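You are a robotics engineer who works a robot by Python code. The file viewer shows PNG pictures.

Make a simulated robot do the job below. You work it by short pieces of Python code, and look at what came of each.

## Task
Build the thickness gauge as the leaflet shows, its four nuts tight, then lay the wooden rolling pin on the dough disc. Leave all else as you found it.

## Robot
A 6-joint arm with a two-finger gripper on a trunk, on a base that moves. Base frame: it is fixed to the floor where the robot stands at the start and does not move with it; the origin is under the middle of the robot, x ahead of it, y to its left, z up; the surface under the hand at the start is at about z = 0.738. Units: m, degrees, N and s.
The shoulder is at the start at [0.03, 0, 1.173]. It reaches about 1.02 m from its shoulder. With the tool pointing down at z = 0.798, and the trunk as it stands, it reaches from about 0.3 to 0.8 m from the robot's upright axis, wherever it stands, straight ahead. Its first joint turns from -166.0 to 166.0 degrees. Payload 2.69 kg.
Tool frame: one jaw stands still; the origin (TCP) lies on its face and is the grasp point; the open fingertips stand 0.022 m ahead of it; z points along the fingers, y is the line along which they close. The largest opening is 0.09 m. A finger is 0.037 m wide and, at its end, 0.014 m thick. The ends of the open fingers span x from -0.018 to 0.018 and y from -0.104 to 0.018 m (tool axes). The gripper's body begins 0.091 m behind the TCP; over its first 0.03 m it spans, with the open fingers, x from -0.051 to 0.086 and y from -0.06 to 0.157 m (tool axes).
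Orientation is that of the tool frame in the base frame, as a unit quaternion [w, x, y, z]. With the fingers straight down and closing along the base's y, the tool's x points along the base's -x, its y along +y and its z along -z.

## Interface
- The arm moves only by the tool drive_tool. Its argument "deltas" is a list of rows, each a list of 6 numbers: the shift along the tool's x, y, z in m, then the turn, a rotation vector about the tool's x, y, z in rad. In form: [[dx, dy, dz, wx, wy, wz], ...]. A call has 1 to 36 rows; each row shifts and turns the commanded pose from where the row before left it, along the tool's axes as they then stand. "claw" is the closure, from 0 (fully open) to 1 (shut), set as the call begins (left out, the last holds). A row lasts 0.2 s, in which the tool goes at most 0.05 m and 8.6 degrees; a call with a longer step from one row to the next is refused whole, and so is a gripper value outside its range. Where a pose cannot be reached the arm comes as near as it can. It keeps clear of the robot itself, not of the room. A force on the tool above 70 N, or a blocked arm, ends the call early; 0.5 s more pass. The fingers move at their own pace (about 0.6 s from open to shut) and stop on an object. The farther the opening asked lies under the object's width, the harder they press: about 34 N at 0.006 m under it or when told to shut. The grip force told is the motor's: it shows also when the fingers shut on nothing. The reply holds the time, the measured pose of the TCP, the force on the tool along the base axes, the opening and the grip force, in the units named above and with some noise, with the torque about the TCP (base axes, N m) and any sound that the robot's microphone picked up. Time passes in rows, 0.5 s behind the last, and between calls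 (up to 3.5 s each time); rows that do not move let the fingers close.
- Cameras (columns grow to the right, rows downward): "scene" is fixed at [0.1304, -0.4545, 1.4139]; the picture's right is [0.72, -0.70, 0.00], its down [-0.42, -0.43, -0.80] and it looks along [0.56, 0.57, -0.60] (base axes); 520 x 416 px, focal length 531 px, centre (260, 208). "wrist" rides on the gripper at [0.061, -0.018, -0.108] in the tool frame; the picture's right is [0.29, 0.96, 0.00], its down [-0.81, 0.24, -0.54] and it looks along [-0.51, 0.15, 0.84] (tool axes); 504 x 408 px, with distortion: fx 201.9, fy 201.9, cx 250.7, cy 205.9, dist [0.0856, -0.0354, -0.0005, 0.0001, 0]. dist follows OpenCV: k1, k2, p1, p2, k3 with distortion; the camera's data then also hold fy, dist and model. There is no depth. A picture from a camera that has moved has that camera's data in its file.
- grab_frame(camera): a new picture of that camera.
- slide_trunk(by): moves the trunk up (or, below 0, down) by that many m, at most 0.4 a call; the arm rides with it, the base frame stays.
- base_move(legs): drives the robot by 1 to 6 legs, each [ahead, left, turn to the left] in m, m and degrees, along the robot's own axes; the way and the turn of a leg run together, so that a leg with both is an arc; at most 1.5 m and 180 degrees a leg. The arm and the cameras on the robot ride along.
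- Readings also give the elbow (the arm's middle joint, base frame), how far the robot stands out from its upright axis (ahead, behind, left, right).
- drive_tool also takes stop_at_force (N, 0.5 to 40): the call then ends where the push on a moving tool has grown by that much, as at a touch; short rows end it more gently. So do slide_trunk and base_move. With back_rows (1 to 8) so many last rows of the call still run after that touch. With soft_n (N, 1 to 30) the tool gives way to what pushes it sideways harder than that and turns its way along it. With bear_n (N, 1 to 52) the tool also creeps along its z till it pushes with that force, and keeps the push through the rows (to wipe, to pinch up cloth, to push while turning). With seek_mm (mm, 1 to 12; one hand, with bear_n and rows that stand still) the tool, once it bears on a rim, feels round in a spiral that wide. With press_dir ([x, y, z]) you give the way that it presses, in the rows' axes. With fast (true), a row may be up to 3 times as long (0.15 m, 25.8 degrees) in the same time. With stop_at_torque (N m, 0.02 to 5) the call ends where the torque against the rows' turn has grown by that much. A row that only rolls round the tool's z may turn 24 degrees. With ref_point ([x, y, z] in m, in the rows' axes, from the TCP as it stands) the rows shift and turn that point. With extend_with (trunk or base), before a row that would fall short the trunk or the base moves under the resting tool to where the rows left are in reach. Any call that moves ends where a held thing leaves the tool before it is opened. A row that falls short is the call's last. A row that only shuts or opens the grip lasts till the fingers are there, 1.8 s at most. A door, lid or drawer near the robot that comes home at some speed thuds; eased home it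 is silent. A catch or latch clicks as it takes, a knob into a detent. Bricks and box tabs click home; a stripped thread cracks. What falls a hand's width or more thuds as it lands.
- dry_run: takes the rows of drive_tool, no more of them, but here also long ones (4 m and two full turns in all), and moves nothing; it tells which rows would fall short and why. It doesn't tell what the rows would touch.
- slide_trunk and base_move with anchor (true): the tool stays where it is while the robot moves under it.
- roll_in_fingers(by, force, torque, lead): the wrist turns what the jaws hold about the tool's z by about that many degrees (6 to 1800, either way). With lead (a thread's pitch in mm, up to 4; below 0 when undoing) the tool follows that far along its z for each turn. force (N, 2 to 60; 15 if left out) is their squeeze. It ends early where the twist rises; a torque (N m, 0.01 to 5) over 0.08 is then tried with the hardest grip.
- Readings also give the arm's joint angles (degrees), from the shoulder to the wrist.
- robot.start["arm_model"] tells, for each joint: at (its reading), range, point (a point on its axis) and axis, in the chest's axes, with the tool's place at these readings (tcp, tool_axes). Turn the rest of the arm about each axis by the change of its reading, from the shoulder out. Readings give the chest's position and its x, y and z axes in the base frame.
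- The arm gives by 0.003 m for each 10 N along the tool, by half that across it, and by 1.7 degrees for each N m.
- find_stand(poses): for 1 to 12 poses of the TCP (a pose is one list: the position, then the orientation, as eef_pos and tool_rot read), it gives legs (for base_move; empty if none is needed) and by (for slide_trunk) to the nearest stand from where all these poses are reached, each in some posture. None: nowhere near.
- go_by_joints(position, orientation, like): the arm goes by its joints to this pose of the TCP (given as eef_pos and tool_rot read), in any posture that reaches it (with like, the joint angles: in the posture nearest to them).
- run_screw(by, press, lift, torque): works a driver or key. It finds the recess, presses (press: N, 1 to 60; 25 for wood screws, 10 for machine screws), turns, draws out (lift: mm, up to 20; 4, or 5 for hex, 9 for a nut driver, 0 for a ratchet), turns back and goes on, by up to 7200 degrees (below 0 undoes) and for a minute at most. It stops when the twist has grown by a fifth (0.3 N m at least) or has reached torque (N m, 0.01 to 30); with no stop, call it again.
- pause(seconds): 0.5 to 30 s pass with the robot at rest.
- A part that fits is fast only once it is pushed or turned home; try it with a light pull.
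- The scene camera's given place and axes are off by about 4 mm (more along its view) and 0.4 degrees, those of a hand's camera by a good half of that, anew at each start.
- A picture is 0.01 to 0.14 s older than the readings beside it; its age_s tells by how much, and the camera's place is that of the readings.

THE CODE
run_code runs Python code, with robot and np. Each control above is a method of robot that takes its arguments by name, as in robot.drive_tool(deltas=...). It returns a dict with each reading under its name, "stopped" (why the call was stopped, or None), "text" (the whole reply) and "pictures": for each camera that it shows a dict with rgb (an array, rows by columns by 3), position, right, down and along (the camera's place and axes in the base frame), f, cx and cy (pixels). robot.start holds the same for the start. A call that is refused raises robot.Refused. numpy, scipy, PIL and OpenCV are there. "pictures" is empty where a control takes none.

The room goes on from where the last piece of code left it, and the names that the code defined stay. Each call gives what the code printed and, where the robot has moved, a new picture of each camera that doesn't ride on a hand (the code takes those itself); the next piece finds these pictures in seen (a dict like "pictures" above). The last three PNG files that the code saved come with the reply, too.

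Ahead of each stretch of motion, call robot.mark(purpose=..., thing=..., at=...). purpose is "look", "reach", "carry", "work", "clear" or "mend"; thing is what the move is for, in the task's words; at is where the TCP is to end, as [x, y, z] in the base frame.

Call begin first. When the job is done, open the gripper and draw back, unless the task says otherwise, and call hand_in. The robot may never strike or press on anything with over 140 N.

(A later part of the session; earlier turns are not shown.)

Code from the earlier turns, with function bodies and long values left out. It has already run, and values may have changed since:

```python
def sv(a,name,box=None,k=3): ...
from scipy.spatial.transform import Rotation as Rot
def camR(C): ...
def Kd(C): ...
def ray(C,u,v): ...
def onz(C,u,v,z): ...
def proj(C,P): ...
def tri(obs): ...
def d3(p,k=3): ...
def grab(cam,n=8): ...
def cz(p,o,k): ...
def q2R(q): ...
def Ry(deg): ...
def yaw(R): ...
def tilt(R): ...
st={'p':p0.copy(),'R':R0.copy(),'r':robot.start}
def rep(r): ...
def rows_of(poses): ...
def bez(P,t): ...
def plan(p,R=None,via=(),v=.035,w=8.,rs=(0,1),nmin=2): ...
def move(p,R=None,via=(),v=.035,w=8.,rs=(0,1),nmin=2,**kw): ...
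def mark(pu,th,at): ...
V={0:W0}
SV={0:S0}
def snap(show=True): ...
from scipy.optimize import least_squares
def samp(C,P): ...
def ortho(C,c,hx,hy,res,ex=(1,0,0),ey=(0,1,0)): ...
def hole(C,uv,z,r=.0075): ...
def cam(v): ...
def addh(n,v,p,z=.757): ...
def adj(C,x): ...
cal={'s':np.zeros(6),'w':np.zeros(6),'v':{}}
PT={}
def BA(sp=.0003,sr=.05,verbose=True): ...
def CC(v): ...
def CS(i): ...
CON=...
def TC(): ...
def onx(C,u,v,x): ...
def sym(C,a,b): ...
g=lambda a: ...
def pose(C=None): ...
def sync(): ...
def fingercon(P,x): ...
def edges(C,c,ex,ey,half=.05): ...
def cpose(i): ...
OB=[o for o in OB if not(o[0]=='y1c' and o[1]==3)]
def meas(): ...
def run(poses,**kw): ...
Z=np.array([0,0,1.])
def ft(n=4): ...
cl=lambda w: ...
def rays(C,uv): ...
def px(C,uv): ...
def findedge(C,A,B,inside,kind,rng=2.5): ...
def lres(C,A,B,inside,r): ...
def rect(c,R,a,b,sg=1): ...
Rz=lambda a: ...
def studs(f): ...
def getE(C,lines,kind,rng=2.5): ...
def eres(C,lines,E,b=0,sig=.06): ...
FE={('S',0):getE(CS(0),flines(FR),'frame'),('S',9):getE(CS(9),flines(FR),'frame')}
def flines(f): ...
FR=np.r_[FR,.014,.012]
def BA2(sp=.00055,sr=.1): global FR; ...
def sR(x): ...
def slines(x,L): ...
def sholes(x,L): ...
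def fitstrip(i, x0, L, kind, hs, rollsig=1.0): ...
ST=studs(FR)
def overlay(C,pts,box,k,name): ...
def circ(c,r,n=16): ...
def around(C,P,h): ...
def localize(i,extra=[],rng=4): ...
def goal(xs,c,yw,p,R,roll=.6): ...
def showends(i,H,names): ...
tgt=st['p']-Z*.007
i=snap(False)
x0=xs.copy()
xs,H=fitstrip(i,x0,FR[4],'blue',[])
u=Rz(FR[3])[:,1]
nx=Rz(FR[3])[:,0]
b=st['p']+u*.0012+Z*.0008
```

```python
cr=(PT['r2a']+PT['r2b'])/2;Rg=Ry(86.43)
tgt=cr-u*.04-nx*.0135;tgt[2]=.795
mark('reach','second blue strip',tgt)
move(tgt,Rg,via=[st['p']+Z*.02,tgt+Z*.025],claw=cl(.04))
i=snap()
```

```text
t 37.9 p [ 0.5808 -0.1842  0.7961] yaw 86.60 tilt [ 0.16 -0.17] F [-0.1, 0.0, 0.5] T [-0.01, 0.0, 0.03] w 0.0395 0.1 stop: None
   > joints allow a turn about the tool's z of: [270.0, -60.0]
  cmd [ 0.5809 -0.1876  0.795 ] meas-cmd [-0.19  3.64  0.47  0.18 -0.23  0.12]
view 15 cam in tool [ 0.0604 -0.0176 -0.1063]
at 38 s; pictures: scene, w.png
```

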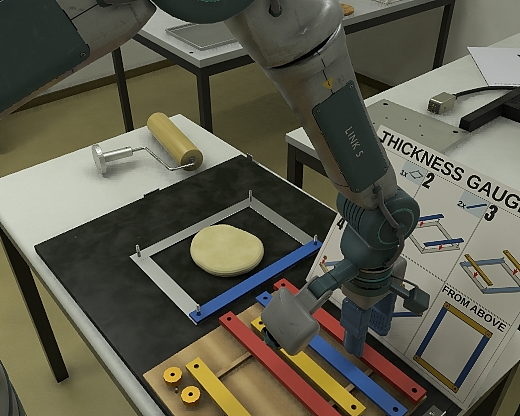

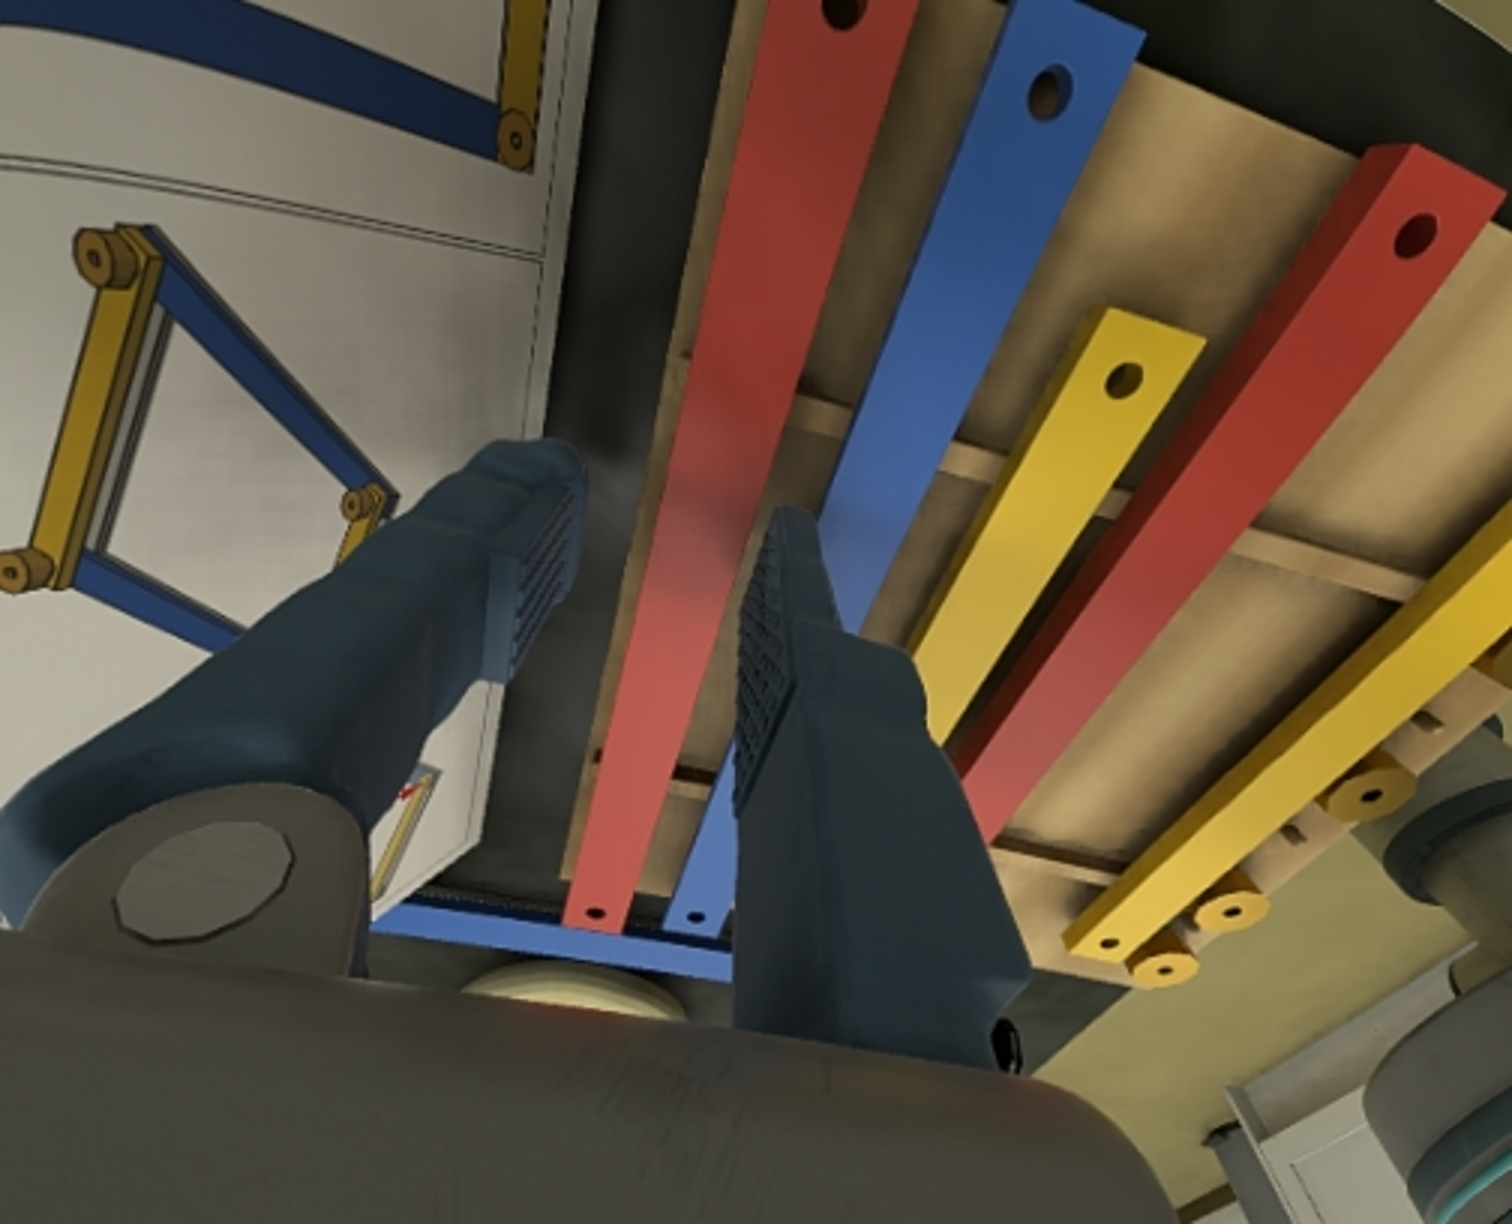

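```python
addh('r2a',15,(596,913),.765);addh('b2a',15,(696,917),.76)
OB+=[('b2b',15,d3((1050,92)),.3),('y2b',15,d3((1124,380)),.3),('n3',15,d3((1371,795)),.4),('n2',15,d3((1231,912)),.4),('n1',15,d3((1165,970)),.4)]
addh('n1','S',(518,1123),.76);addh('n2','S',(571,1182),.76)
FE[('S',15)]=[e for e in getE(CS(15),flines(FR),'frame') if e[0] not in (0,4)]
CON.append(lambda P,x:(P['cNR'][2]-.7431)/.0007)
BA2();ST=studs(FR);print(ST);print([PT['n%d'%k] for k in (1,2,3,4)])
st['p'],R=cpose(15);print(st['p'],yaw(R),tilt(R))
cr=(PT['r2a']+PT['r2b'])/2;cb=(PT['b2a']+PT['b2b'])/2
print('face to red',(cr-st['p'])@nx-.012,'face to blue',(st['p']-cb)@nx-.012)
assert .0003<(cr-st['p'])@nx-.012<.003
a=st['p']+nx*((cr-st['p'])@nx-.0133)
zb=cb[2]+.022
pts=[np.r_[a[:2],.791],np.r_[a[:2],.786],np.r_[a[:2],zb],np.r_[a[:2],zb-.002]-nx*.0005,np.r_[a[:2],zb-.0035]-nx*.002,np.r_[a[:2],zb-.004]-nx*.004]
mark('work','second blue strip',pts[-1])
run([(p,st['R']) for p in pts],stop_at_force=5)
i=snap()
```

```text
r2a 15 [198.12 304.02] 7.5
b2a 15 [231.58 305.33] 7.5
n1 S [172.17 373.99] 6.1
n2 S [190.17 393.7 ] 6.3
cost 108.47406661239641 s [3.1452 2.3366 3.2128] [ 0.0656 -0.5373  0.1172]
w [-0.3304 -1.4943 -6.887 ] [-0.099  -0.1293  0.1891]
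FR [ 0.6096  0.1365  0.7431 -0.0614  0.27    0.1948  0.0136  0.0116] -3.5151371276644716 [0.7584 0.807  0.7274 2.6784 0.7611 0.5577 0.0533 0.0708] bias [0.2753 0.2725]
bad []
L 0.27021744042283075 0.19491219969403795
{0: array([ 0.3, -0.3,  0.8]), 1: array([ 0.4,  0.3, -0.5]), 2: array([ 0.6, -0.5, -0.7]), 3: array([-0.6,  1. , -0.2]), 4: array([-0.5, -0.4,  0.4]), 5: array([0.7, 0. , 0.2]), 6: array([-0.5,  0.2, -0.3]), 11: array([-0. , -0.1,  0. ]), 15: array([-0. , -0.4,  0. ])}
{'NR': array([0.4689, 0.0476, 0.7431]), 'FR': array([0.7384, 0.031 , 0.7431]), 'NL': array([0.4808, 0.242 , 0.7431]), 'FL': array([0.7503, 0.2254, 0.7431])}
[array([ 0.3638, -0.0261,  0.7614]), array([ 0.3627, -0.0696,  0.7611]), array([ 0.3594, -0.1385,  0.761 ]), array([ 0.3548, -0.1998,  0.7608])]
[ 0.5807 -0.1843  0.7952] 86.53825434822434 [ 0.144 -0.171]
face to red 0.0017286985462075504 face to blue 0.014476215427415211
t 39.6 p [ 0.5773 -0.1847  0.7774] yaw 86.51 tilt [ 0.16 -0.  ] F [0.1, 0.9, 0.6] T [0.0, 0.02, 0.03] w 0.0395 0.1 stop: None
   > joints allow a turn about the tool's z of: [280.0, -60.0]
  cmd [ 0.5772 -0.1841  0.7779] meas-cmd [-0.5  -1.43 -0.29  0.11 -0.15  0.07]
view 16 cam in tool [ 0.0624 -0.0165 -0.1082]
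at 40 s; pictures: scene, w.png
```

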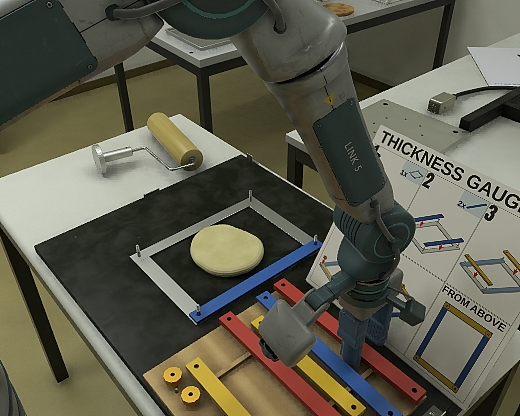

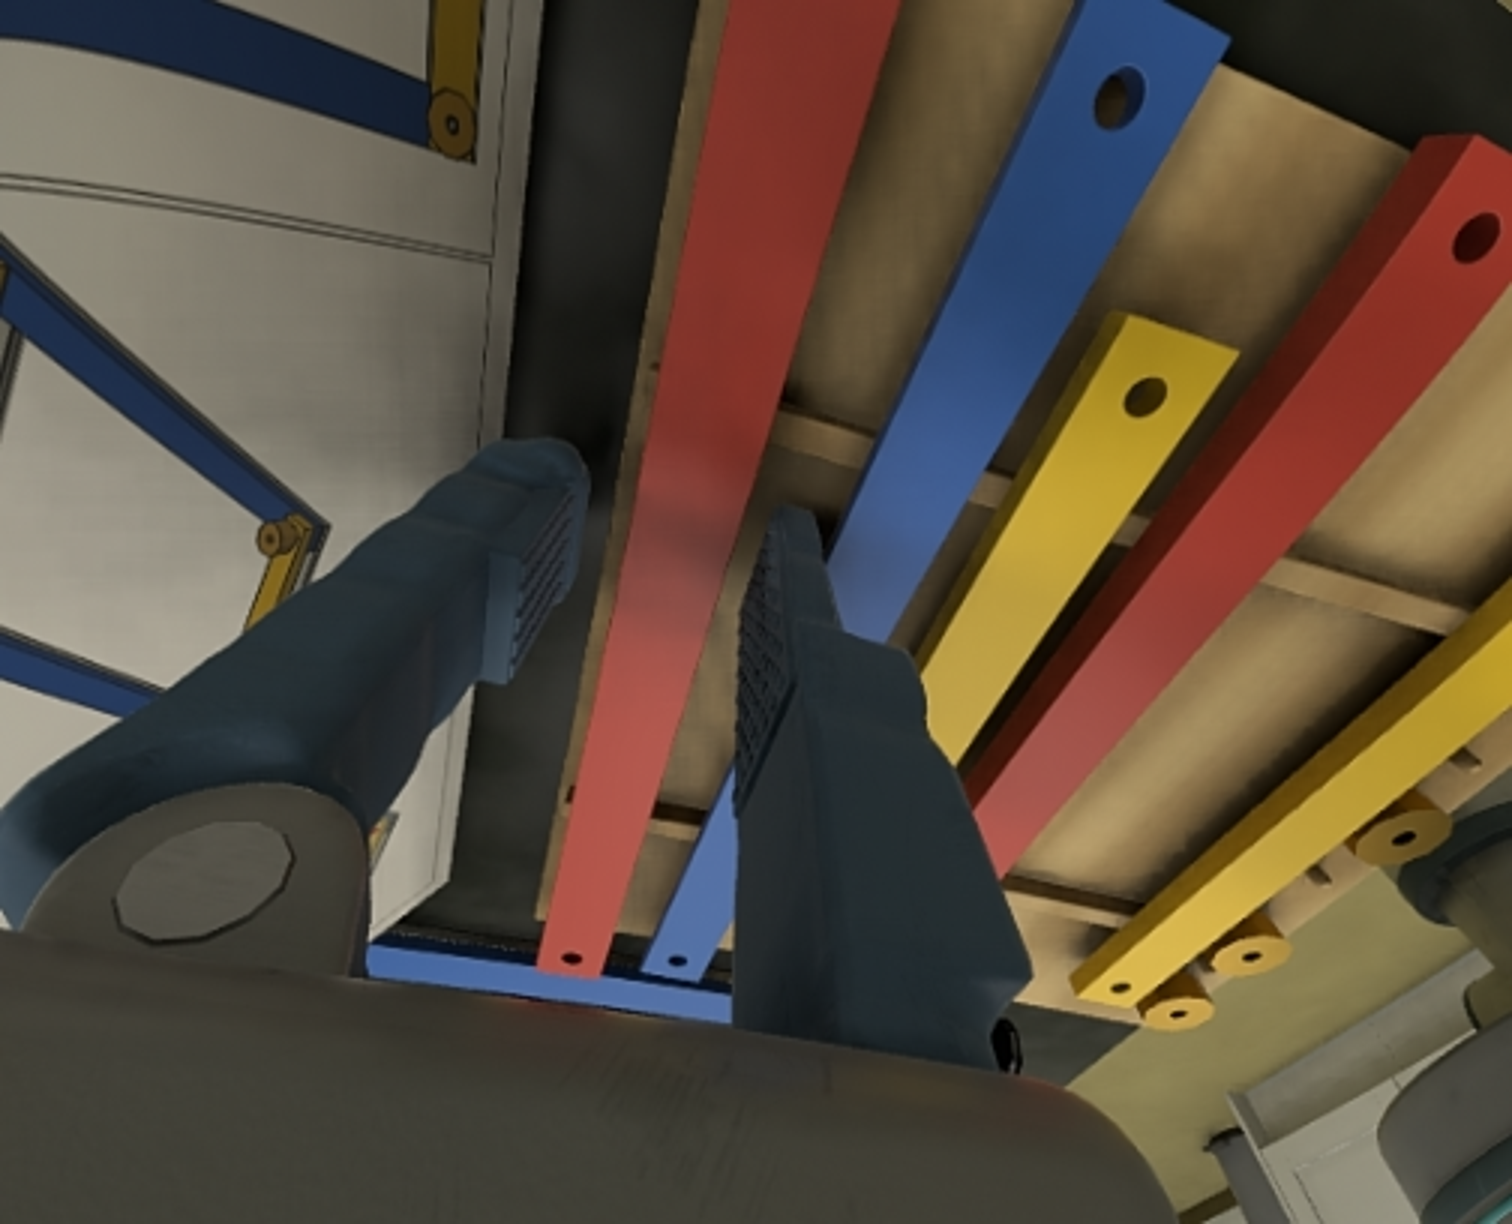

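```python
def locp(i,extra):
    pri=np.r_[camR(V[i]).T@(V[i]['tp']-pose(V[i])[0])/2,0,0,0]
    def f(x):
        C=adj(V[i],cal['w']+x)
        return np.concatenate([(x-pri)/np.r_[[.0008]*3,[np.radians(.12)]*3]]+[(proj(C,P)[0]-uv)/s for P,uv,s in extra])
    s=least_squares(f,pri,x_scale=.001,loss='soft_l1',f_scale=2);cal['v'][i]=s.x;print('loc cost %.1f'%s.cost,((s.x-pri)[:3]*1e3).round(1))
locp(16,[(PT['r2a'],d3((571,958)),.3),(PT['y2b'],d3((1146,397)),.3),(PT['n3'],d3((1404,838)),.4),(PT['n1'],d3((1179,1014)),.4)])
zb=PT['b2a'][2];A=onz(CC(16),*d3((678,961)),zb);B=onz(CC(16),*d3((1119,98)),zb);print(A,B,A-PT['b2a'],B-PT['b2b'])
gap=(PT['r2b']-B)@nx-.0238;print('gap',gap)
d=(A-B)/np.linalg.norm(A-B);yw=np.degrees(np.arctan2(d[1],d[0]));print(yw)
assert gap>.0245
Rg=Ry(yw+.2);tgt=B+d*.002+Rg[:,1]*.0145;tgt[2]=.792
mark('reach','second blue strip',tgt)
move(tgt,Rg,via=[st['p']+Z*.03,st['p']+Z*.035,tgt+Z*.015],v=.025)
i=snap()
```

```text
loc cost 1.1 [0.3 0.4 0.3]
[ 0.5655 -0.0105  0.76  ] [ 0.5386 -0.2795  0.76  ] [0.0007 0.0006 0.    ] [-0.0098  0.0012  0.0001]
gap 0.026196093202931398
84.29642533364222
t 41.6 p [ 0.5232 -0.2779  0.791 ] yaw 84.57 tilt [ 0.23 -0.25] F [0.9, 0.4, 0.1] T [0.0, 0.0, 0.04] w 0.0395 0.1 stop: None
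   > joints allow a turn about the tool's z of: [280.0, -50.0]
  cmd [ 0.5244 -0.2762  0.792 ] meas-cmd [-1.05 -1.71 -0.39  0.27 -0.32  0.02]
view 17 cam in tool [ 0.0608 -0.0181 -0.1088]
at 42 s; pictures: scene, w.png
```

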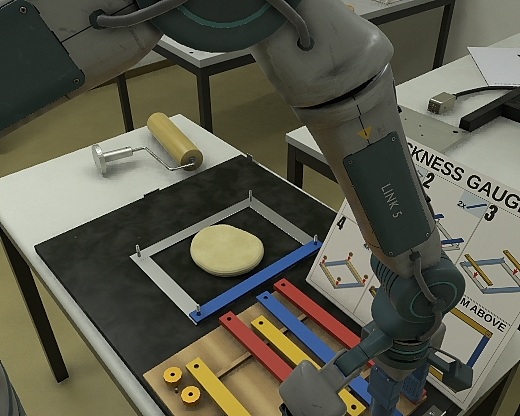

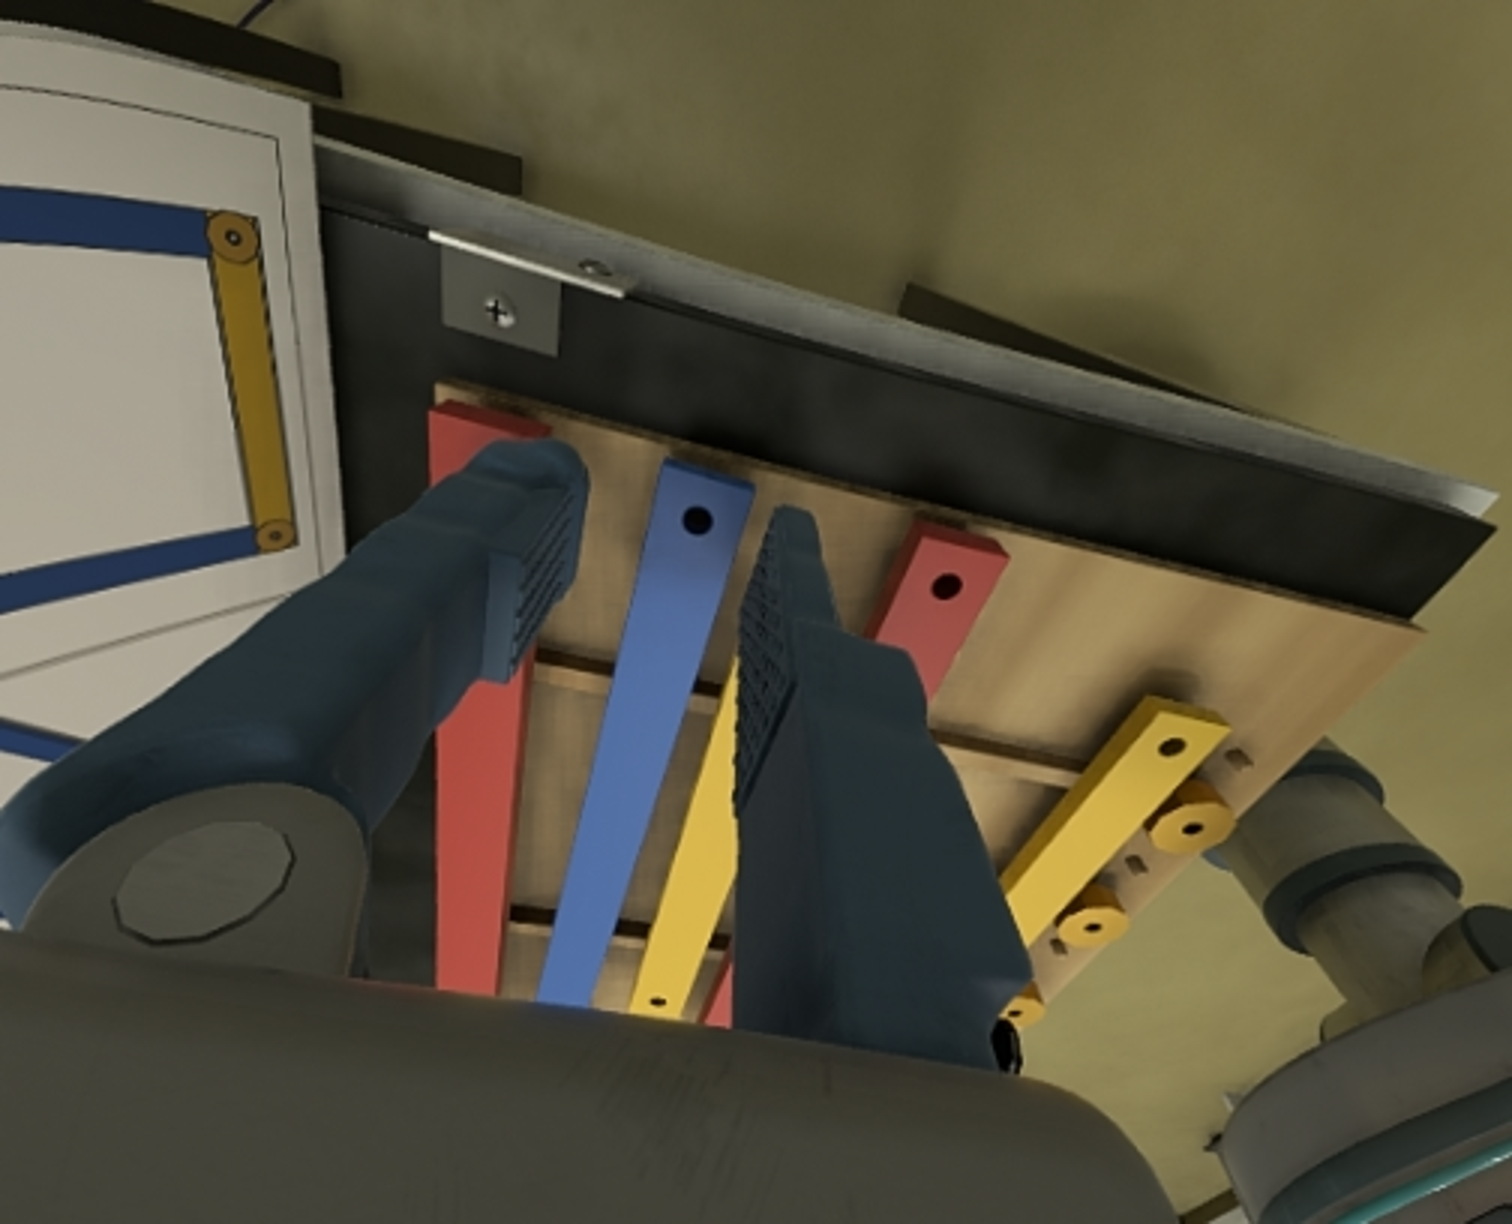

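```python
locp(17,[(B,d3((697,520)),.3),(PT['y2a'],d3((658,1001)),.3),(PT['n3'],d3((1093,927)),.4),(PT['n4'],d3((1192,828)),.4)])
st['p'],R=cpose(17);print(st['p'],R.T@(B-st['p']),yaw(R),tilt(R))
tgt=B+d*.002+Rg[:,1]*.0135;tgt[2]=.770
mark('reach','second blue strip',tgt)
r=move(tgt,via=[np.r_[tgt[:2],.789],np.r_[tgt[:2],.785]],v=.005,claw=cl(.029),stop_at_force=4)
i=snap(False);sv(V[i]['rgb'],'w.png',(100,100,400,350),4)
```

```text
loc cost 1.9 [-0.1  1.1  0.6]
[ 0.5231 -0.2767  0.7917] [ 0.0015 -0.0155  0.0318] 84.58708584828769 [ 0.2502 -0.3386]
t 43.5 p [ 0.5282 -0.2773  0.7689] yaw 84.57 tilt [ 0.24 -0.09] F [-0.5, -0.1, 1.0] T [0.02, 0.01, 0.02] w 0.0289 0.0 stop: None
   > joints allow a turn about the tool's z of: [280.0, -60.0]
  cmd [ 0.5254 -0.2763  0.77  ] meas-cmd [ 2.02 -0.8  -0.79  0.34 -0.23  0.01]
view 18 cam in tool [ 0.0607 -0.0161 -0.1081]
at 43 s; pictures: scene, w.png
```

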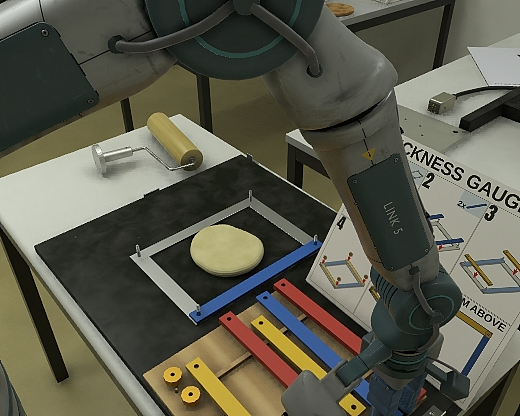

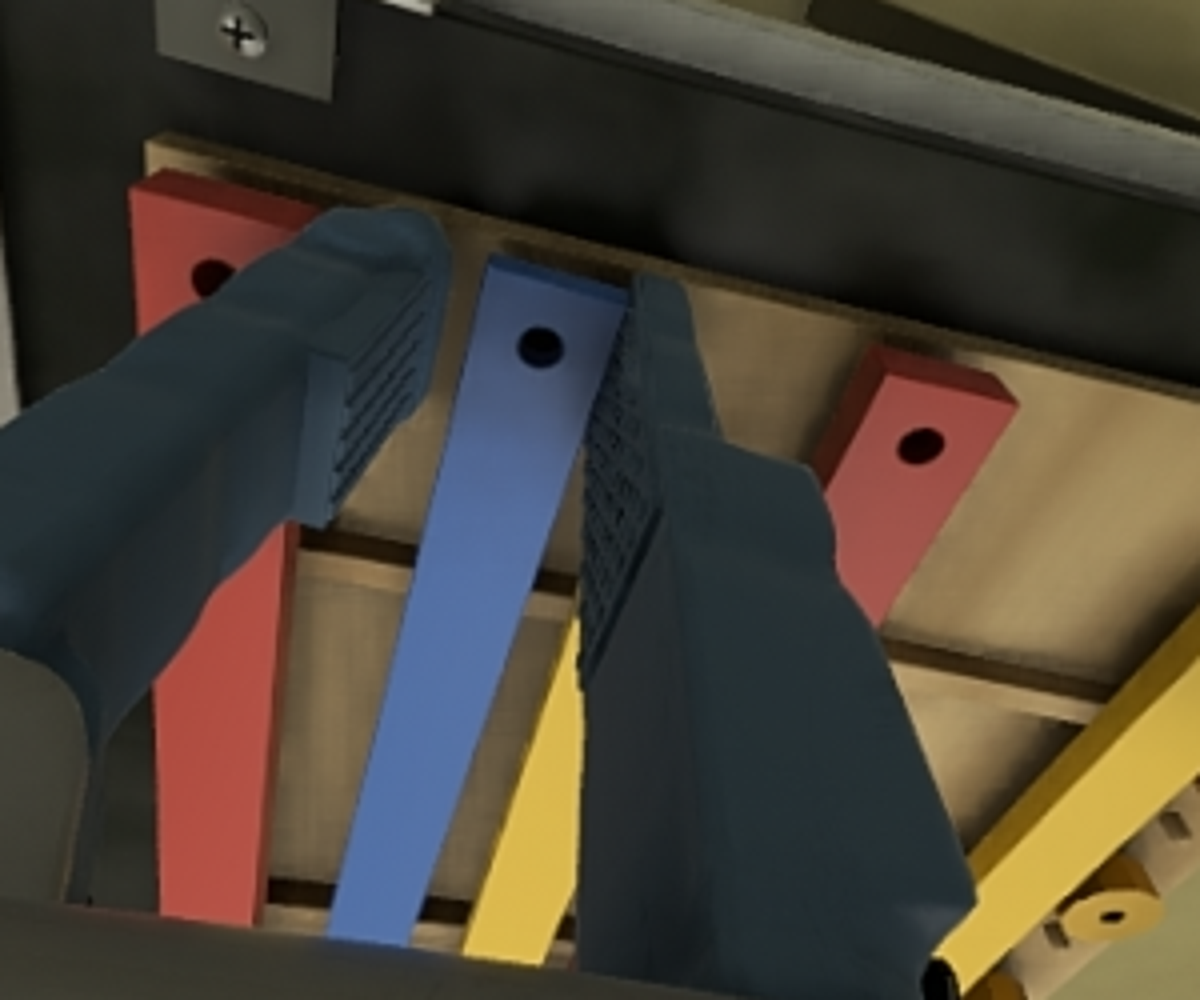

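```python
run([(st['p'],st['R'])],claw=cl(.016))
i=snap(False)
tgt=st['p']+Z*.035
mark('carry','second blue strip',tgt)
move(tgt,v=.015)
i=snap(False);sv(np.hstack([V[i-1]['rgb'][130:350,140:300],V[i]['rgb'][130:350,140:300]]),'w.png',None,4)
```

```text
t 44.0 p [ 0.5273 -0.2762  0.7682] yaw 84.57 tilt [ 0.48 -0.18] F [0.5, -0.2, 1.1] T [0.03, -0.02, 0.0] w 0.0157 0.0 stop: None
   > mean force: [0.5, -0.2, 0.28]
   > joints allow a turn about the tool's z of: [280.0, -60.0]
  cmd [ 0.5254 -0.2763  0.77  ] meas-cmd [ 2.25 -0.29 -0.41  0.3  -0.27  0.04]
view 19 cam in tool [ 0.0611 -0.0185 -0.1106]
t 45.2 p [ 0.5259 -0.2784  0.8047] yaw 84.57 tilt [ 0.48 -0.18] F [-0.6, 1.0, -0.5] T [0.0, -0.04, -0.01] w 0.0157 0.1 stop: None
   > joints allow a turn about the tool's z of: [280.0, -50.0]
  cmd [ 0.5254 -0.2763  0.805 ] meas-cmd [ 0.7  -2.13 -0.72  0.36 -0.14 -0.01]
view 20 cam in tool [ 0.0605 -0.0184 -0.1069]
at 45 s; pictures: scene, w.png
```

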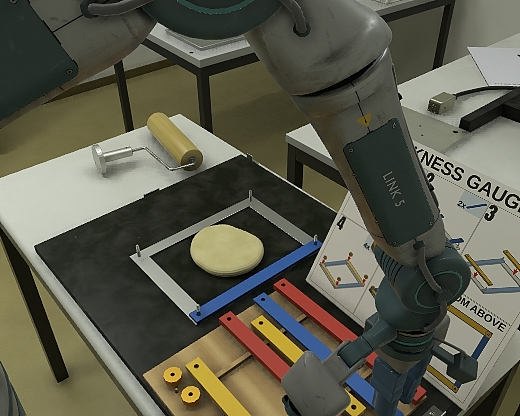

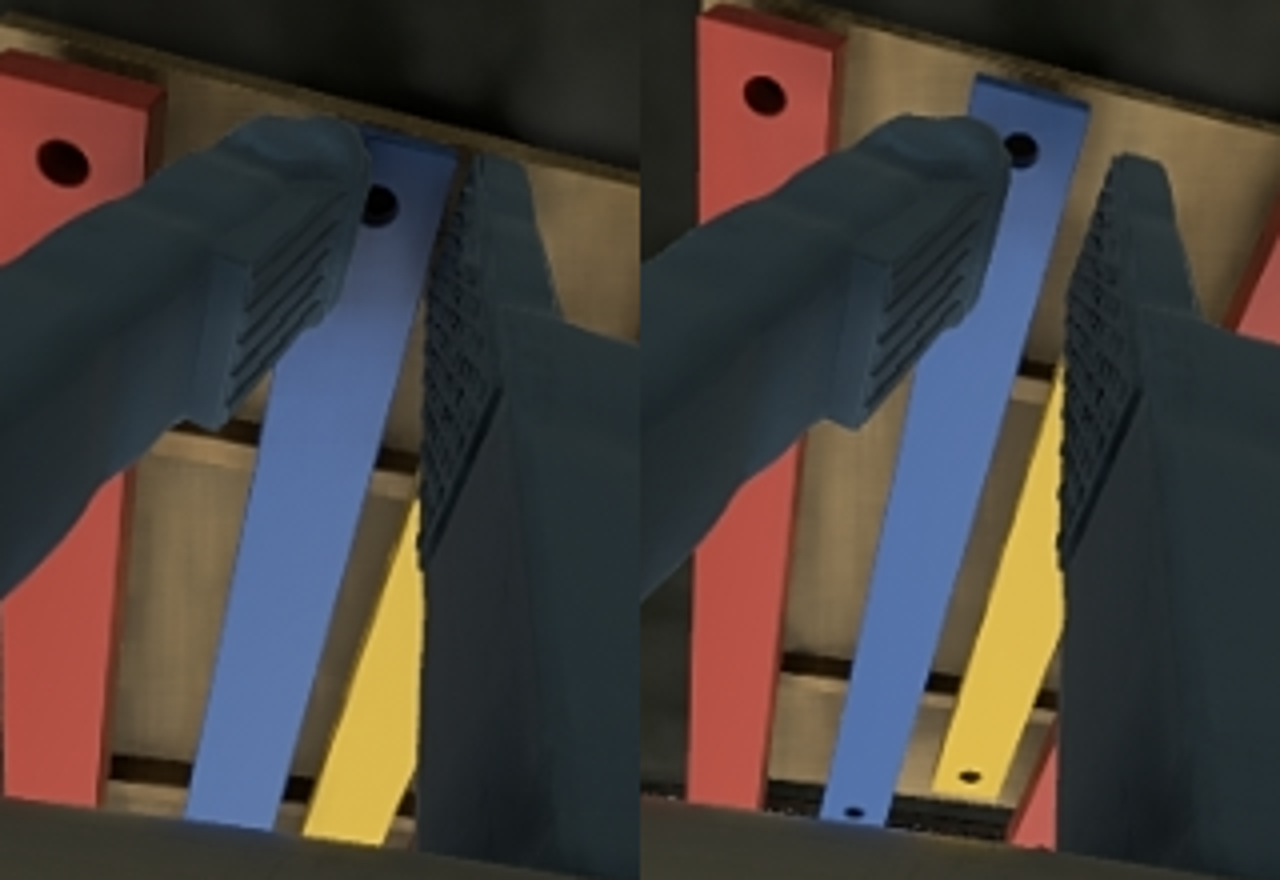

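```python
sv(np.vstack([np.hstack([SV[k]['rgb'][250:416,230:440] for k in (17,18)]),np.hstack([SV[k]['rgb'][250:416,230:440] for k in (19,20)])]),'a.png',None,3.5)
sv(np.hstack([V[k]['rgb'][130:350,140:300] for k in (10,18,19)]),'b.png',None,3.2)
for k in (18,19,20): print(k,proj(CC(k),[B,PT['r2b'],PT['n4']]).round(1))
sv(V[20]['rgb'],'w.png')
```

```text
18 [[234.3 187.7]
 [153.7 171.6]
 [415.3 295.5]]
19 [[236.4 187.1]
 [157.  171.2]
 [415.6 294.5]]
20 [[236.5 169.7]
 [171.6 155.3]
 [391.9 266.8]]
at 45 s; pictures: a.png, b.png, w.png
```

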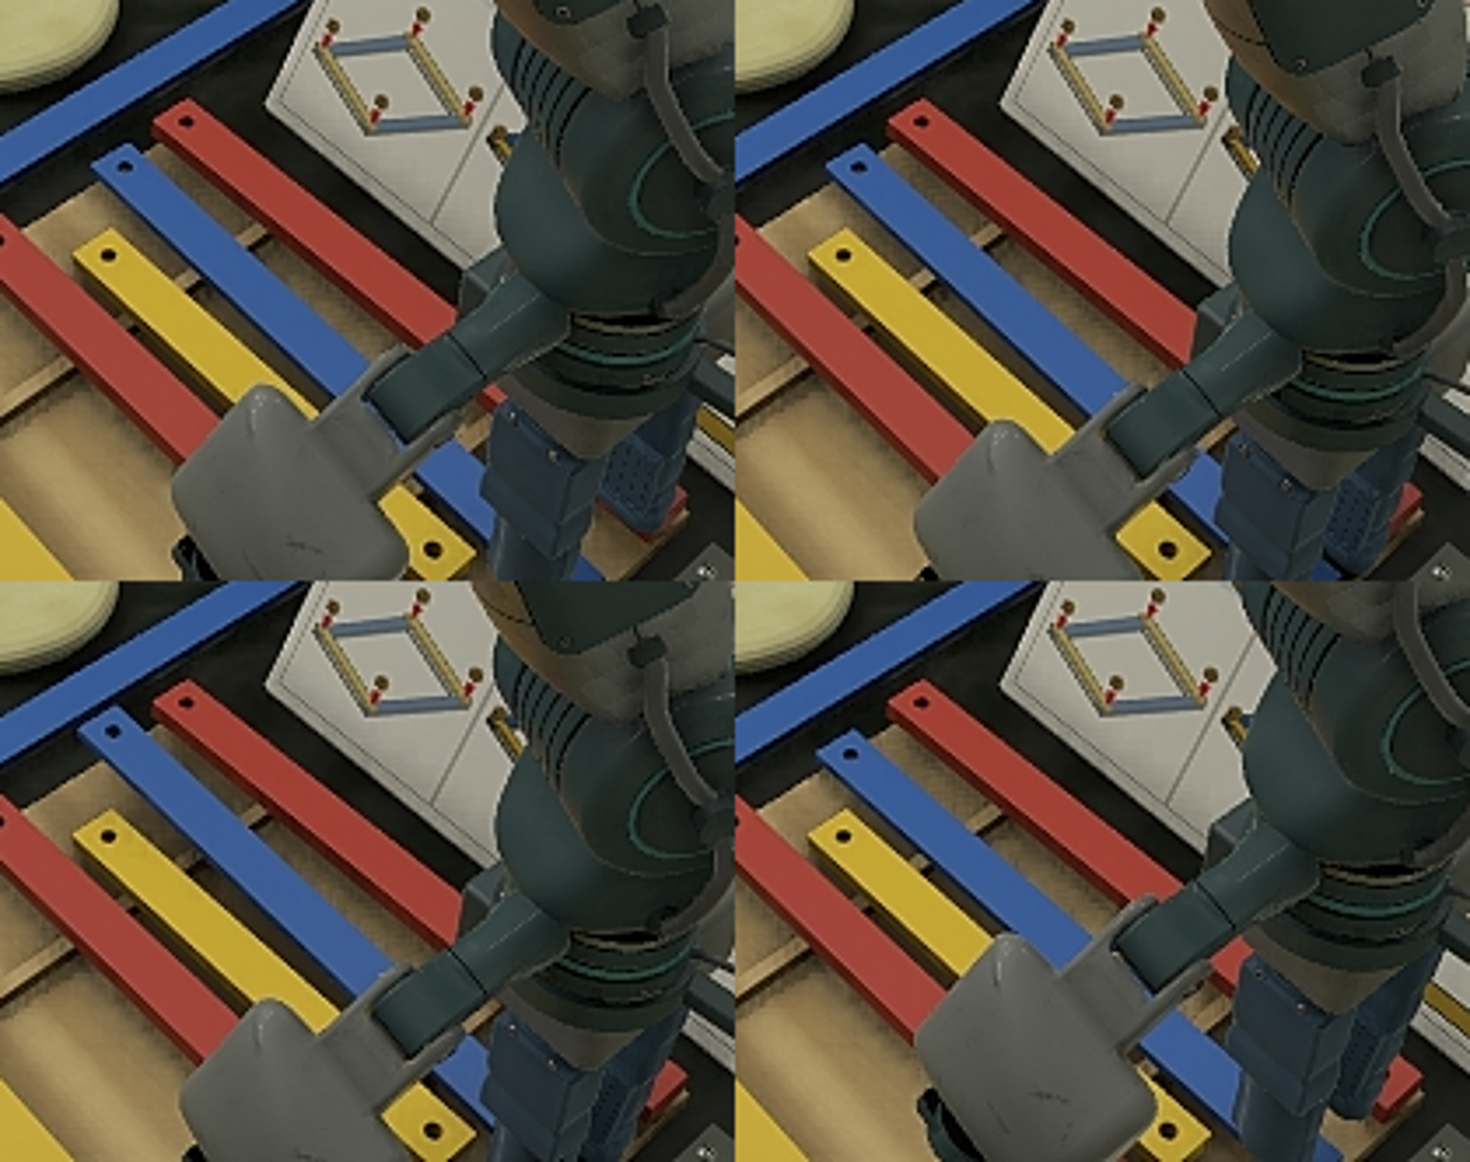

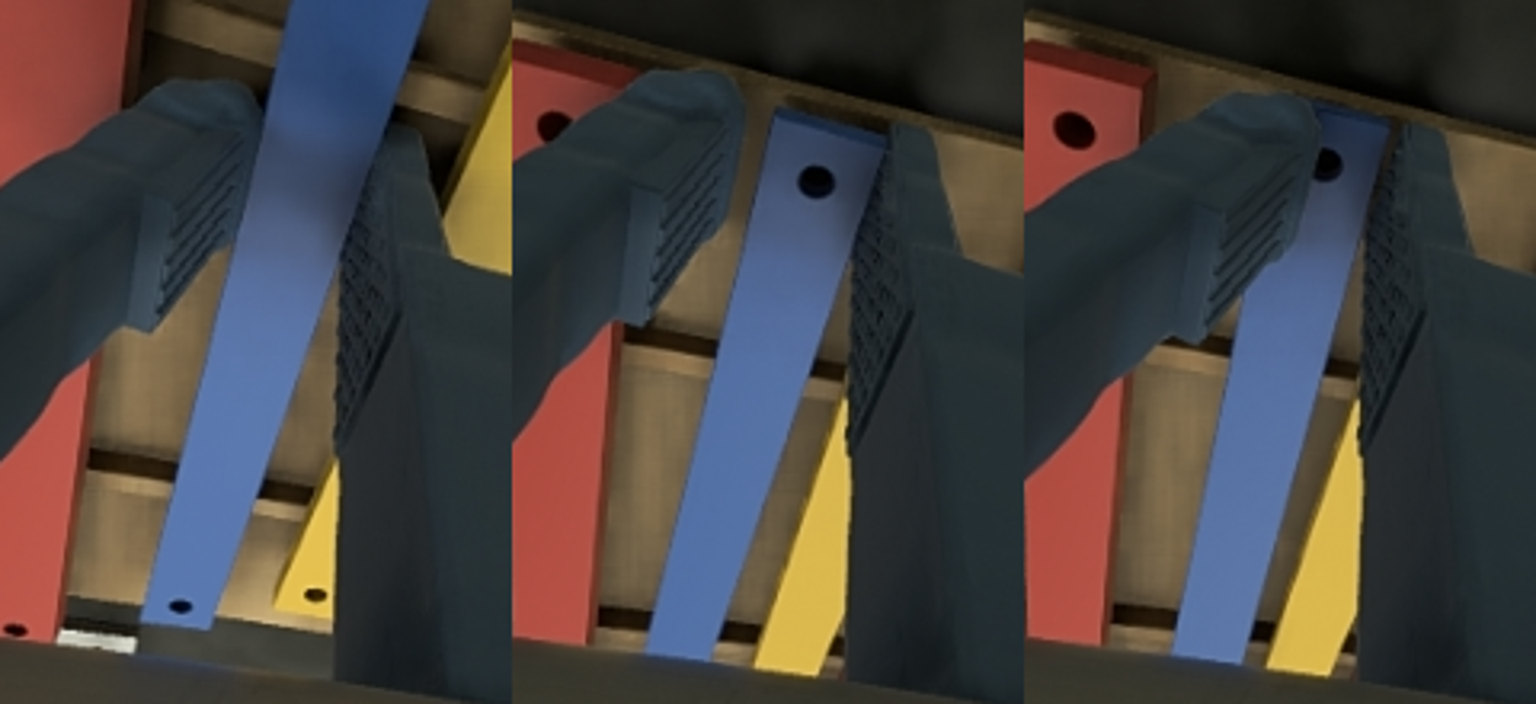

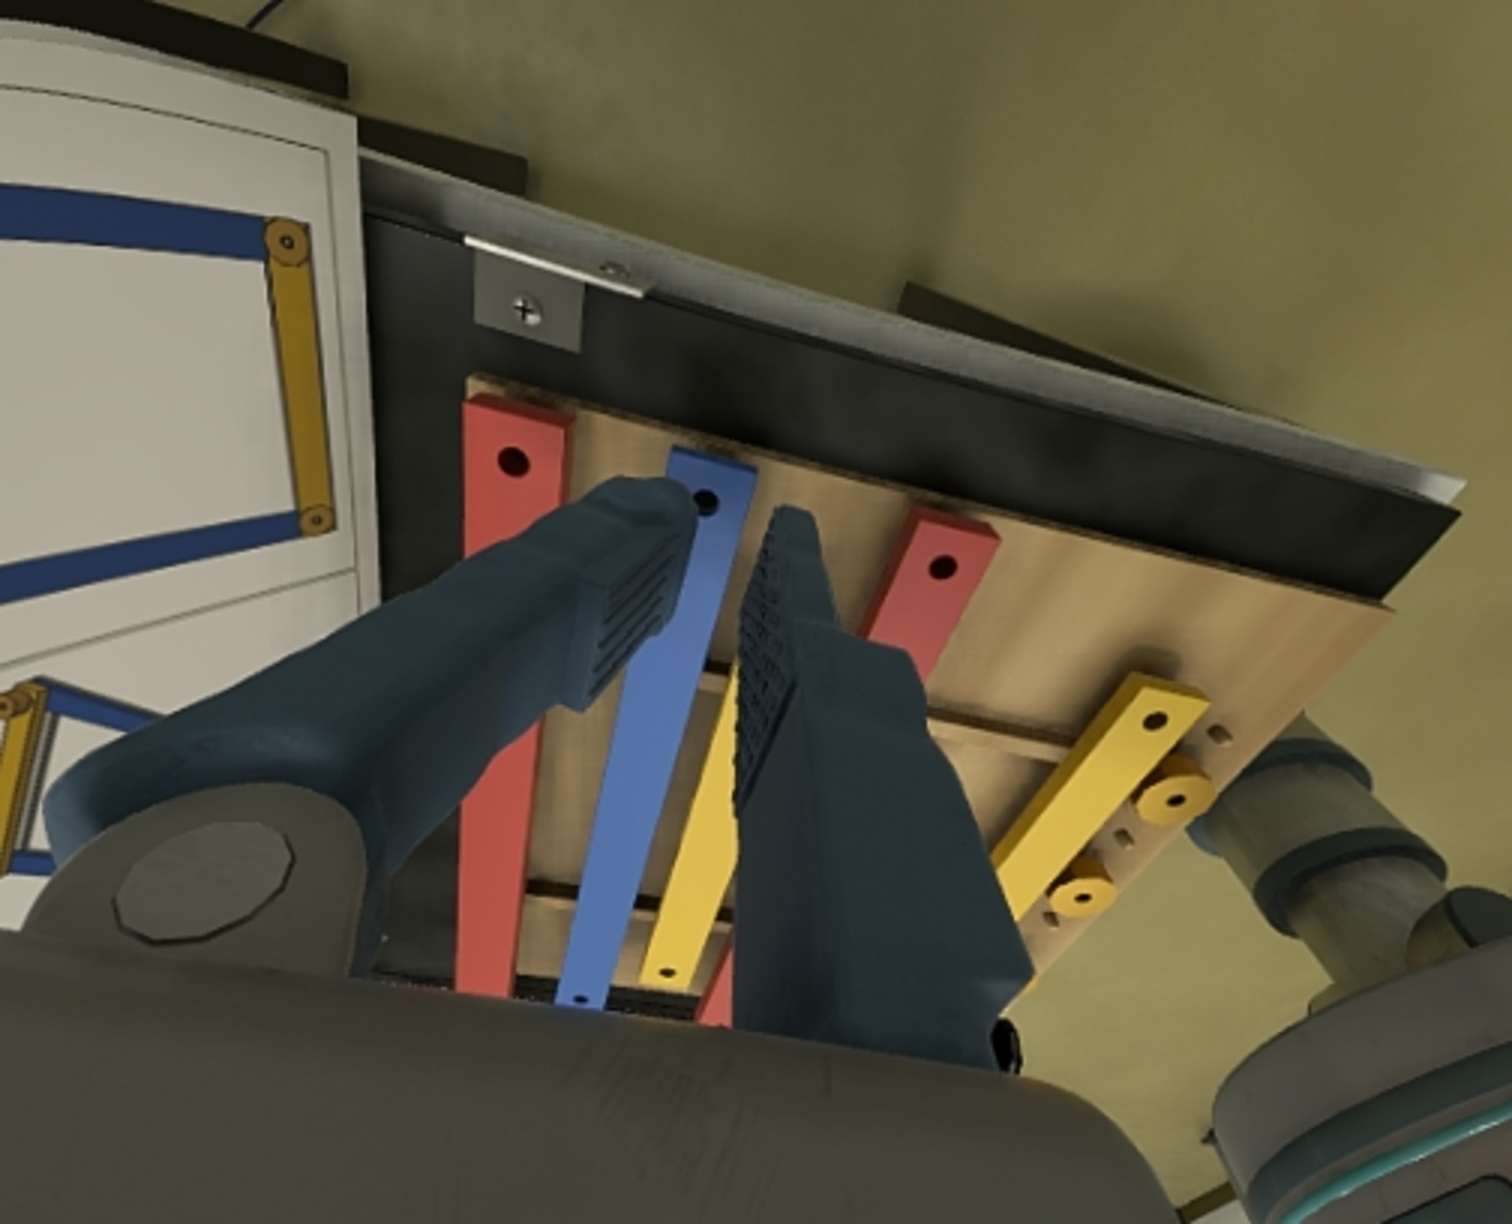

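```python
locp(20,[(PT['r2b'],d3((513,461)),.25),(PT['y2a'],d3((668,972)),.3),(PT['n3'],d3((1083,898)),.4),(PT['n4'],d3((1176,800)),.4)])
A=onz(CS(20),*hole(CS(20),cz((850-735,754-581),(230,250),3.5),zb)[0],zb);B=onz(CC(20),*d3((705,502)),zb);print(A,B,onz(CC(20),*d3((581,999)),zb))
d=(A-B)/np.linalg.norm(A-B);yw=np.degrees(np.arctan2(d[1],d[0]));print(yw,'gap',(PT['r2b']-B)@nx-.0238,'to yellow end',(PT['y2b']-B)@u-.012)
st['p'],R=cpose(20);print(st['p'],yaw(R),tilt(R))
st['R']=Rot.from_rotvec(np.radians([.3,-.2,0])).as_matrix()@st['R']
Rg=Ry(yw+.2);eyh=Rg[:,1].copy();Rg=Rot.from_rotvec(d*np.radians(6)).as_matrix()@Rg;print(Rg)
edge=B+d*.005+eyh*.0135
tgt=edge-Rg[:,2]*.0065
mark('mend','second blue strip',tgt)
h=tgt-Rg[:,2]*.023
move(h,Rg,v=.01,claw=cl(.028))
i=snap(False)
locp(i,[(B,hole(CC(i),proj(CC(i),B)[0],zb)[0],.3),(PT['n4'],hole(CC(i),proj(CC(i),PT['n4'])[0],zb)[0],.4)])
p,R=cpose(i);print(p-st['p'],R.T@(B-p))
sv(V[i]['rgb'],'w.png',(100,100,420,350),4)
```

```text
loc cost 2.7 [0.3 0.9 1. ]
[ 0.56   -0.0102  0.76  ] [ 0.5398 -0.2804  0.76  ] [ 0.5598 -0.0106  0.76  ]
85.7306457891452 gap 0.02494949676709521 to yellow end 0.026312593564156325
[ 0.5256 -0.2772  0.8039] 84.54490654394966 [ 0.3601 -0.1898]
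[[-0.071  -0.992  -0.1042]
 [-0.9975  0.0706  0.0078]
 [-0.0004  0.1045 -0.9945]]
t 46.2 p [ 0.5312 -0.2754  0.7893] yaw 86.11 tilt [0.37 5.99] F [-0.4, 0.7, 0.1] T [0.02, 0.01, 0.0] w 0.0277 0.1 stop: None
   > joints allow a turn about the tool's z of: [280.0, -60.0]
  cmd [ 0.5298 -0.2747  0.7893] meas-cmd [ 1.54 -1.3   0.09 -0.03 -0.06  0.03]
view 21 cam in tool [ 0.062  -0.0181 -0.1078]
loc cost 1.2 [0.3 0.8 0.6]
[ 0.001  -0.0004  0.0001] [ 0.0047 -0.0124  0.0283]
at 46 s; pictures: scene, w.png
```

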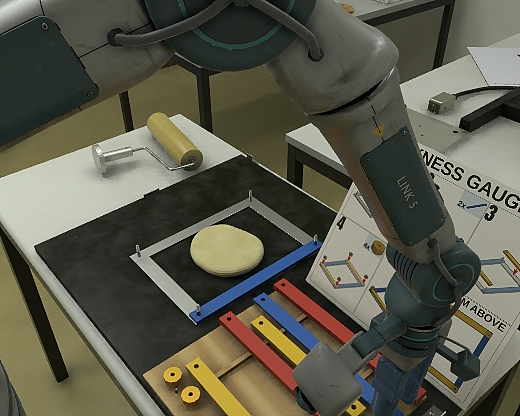

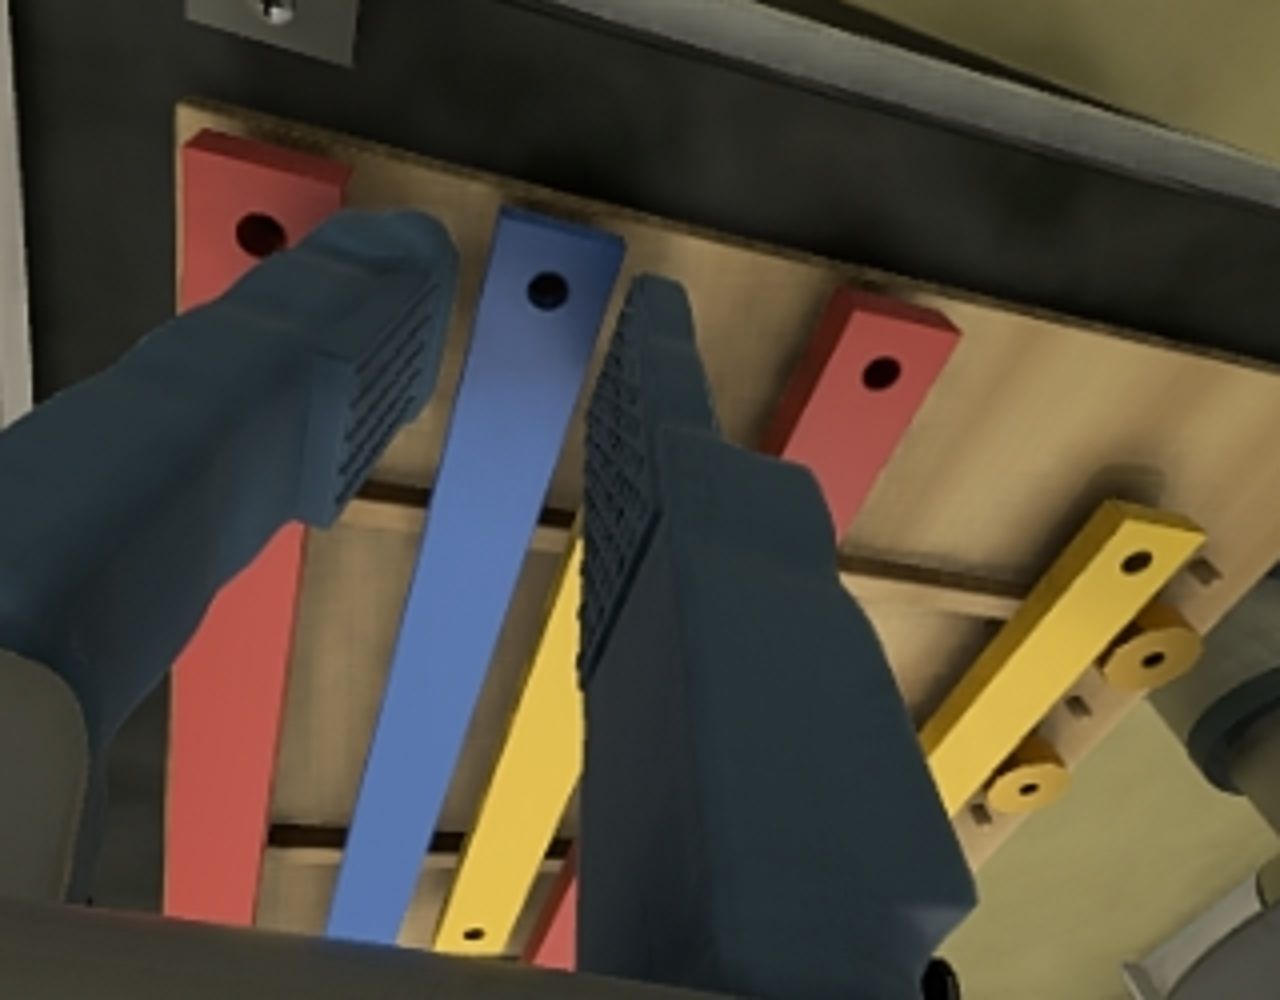

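```python
b=st['p']+Rg[:,1]*.0008;tgt=b+Rg[:,2]*.0235
mark('reach','second blue strip',tgt)
move(tgt,via=[b,b],v=.004,stop_at_force=3)
i=snap(False)
locp(i,[(PT['n4'],hole(CC(i),proj(CC(i),PT['n4'])[0],zb)[0],.4)])
p,R=cpose(i);print(p,R.T@(B-p),proj(CC(i),B),hole(CC(i),proj(CC(i),B)[0],zb))
sv(V[i]['rgb'],'w.png',(100,100,420,350),4)
```

```text
t 48.5 p [ 0.5275 -0.2755  0.7679] yaw 86.11 tilt [0.37 5.99] F [-0.1, 0.0, 1.8] T [-0.02, 0.0, 0.01] w 0.0277 0.1 stop: stopped in row 8: the force on the tool changed by as much as was asked; the commanded pose now lies on the row's line, as far along as the tool got
   > joints allow a turn about the tool's z of: [280.0, -60.0]
   > stopped in row 8: the force on the tool changed by as much as was asked; the commanded pose now lies on the row's line, as far along as the tool got
  cmd [ 0.5266 -0.2744  0.766 ] meas-cmd [ 1.37 -0.53  1.56 -0.05 -0.09  0.12]
  cmd now [ 0.5267 -0.2744  0.7677]
view 22 cam in tool [ 0.0597 -0.0186 -0.1071]
loc cost 0.1 [ 0.1  0.1 -0.1]
[ 0.5278 -0.2749  0.7678] [ 0.0046 -0.0132  0.0065] [[233.651  185.5647]] (array([233.1521, 184.9982]), np.float64(0.008146241162130955))
at 49 s; pictures: scene, w.png
```

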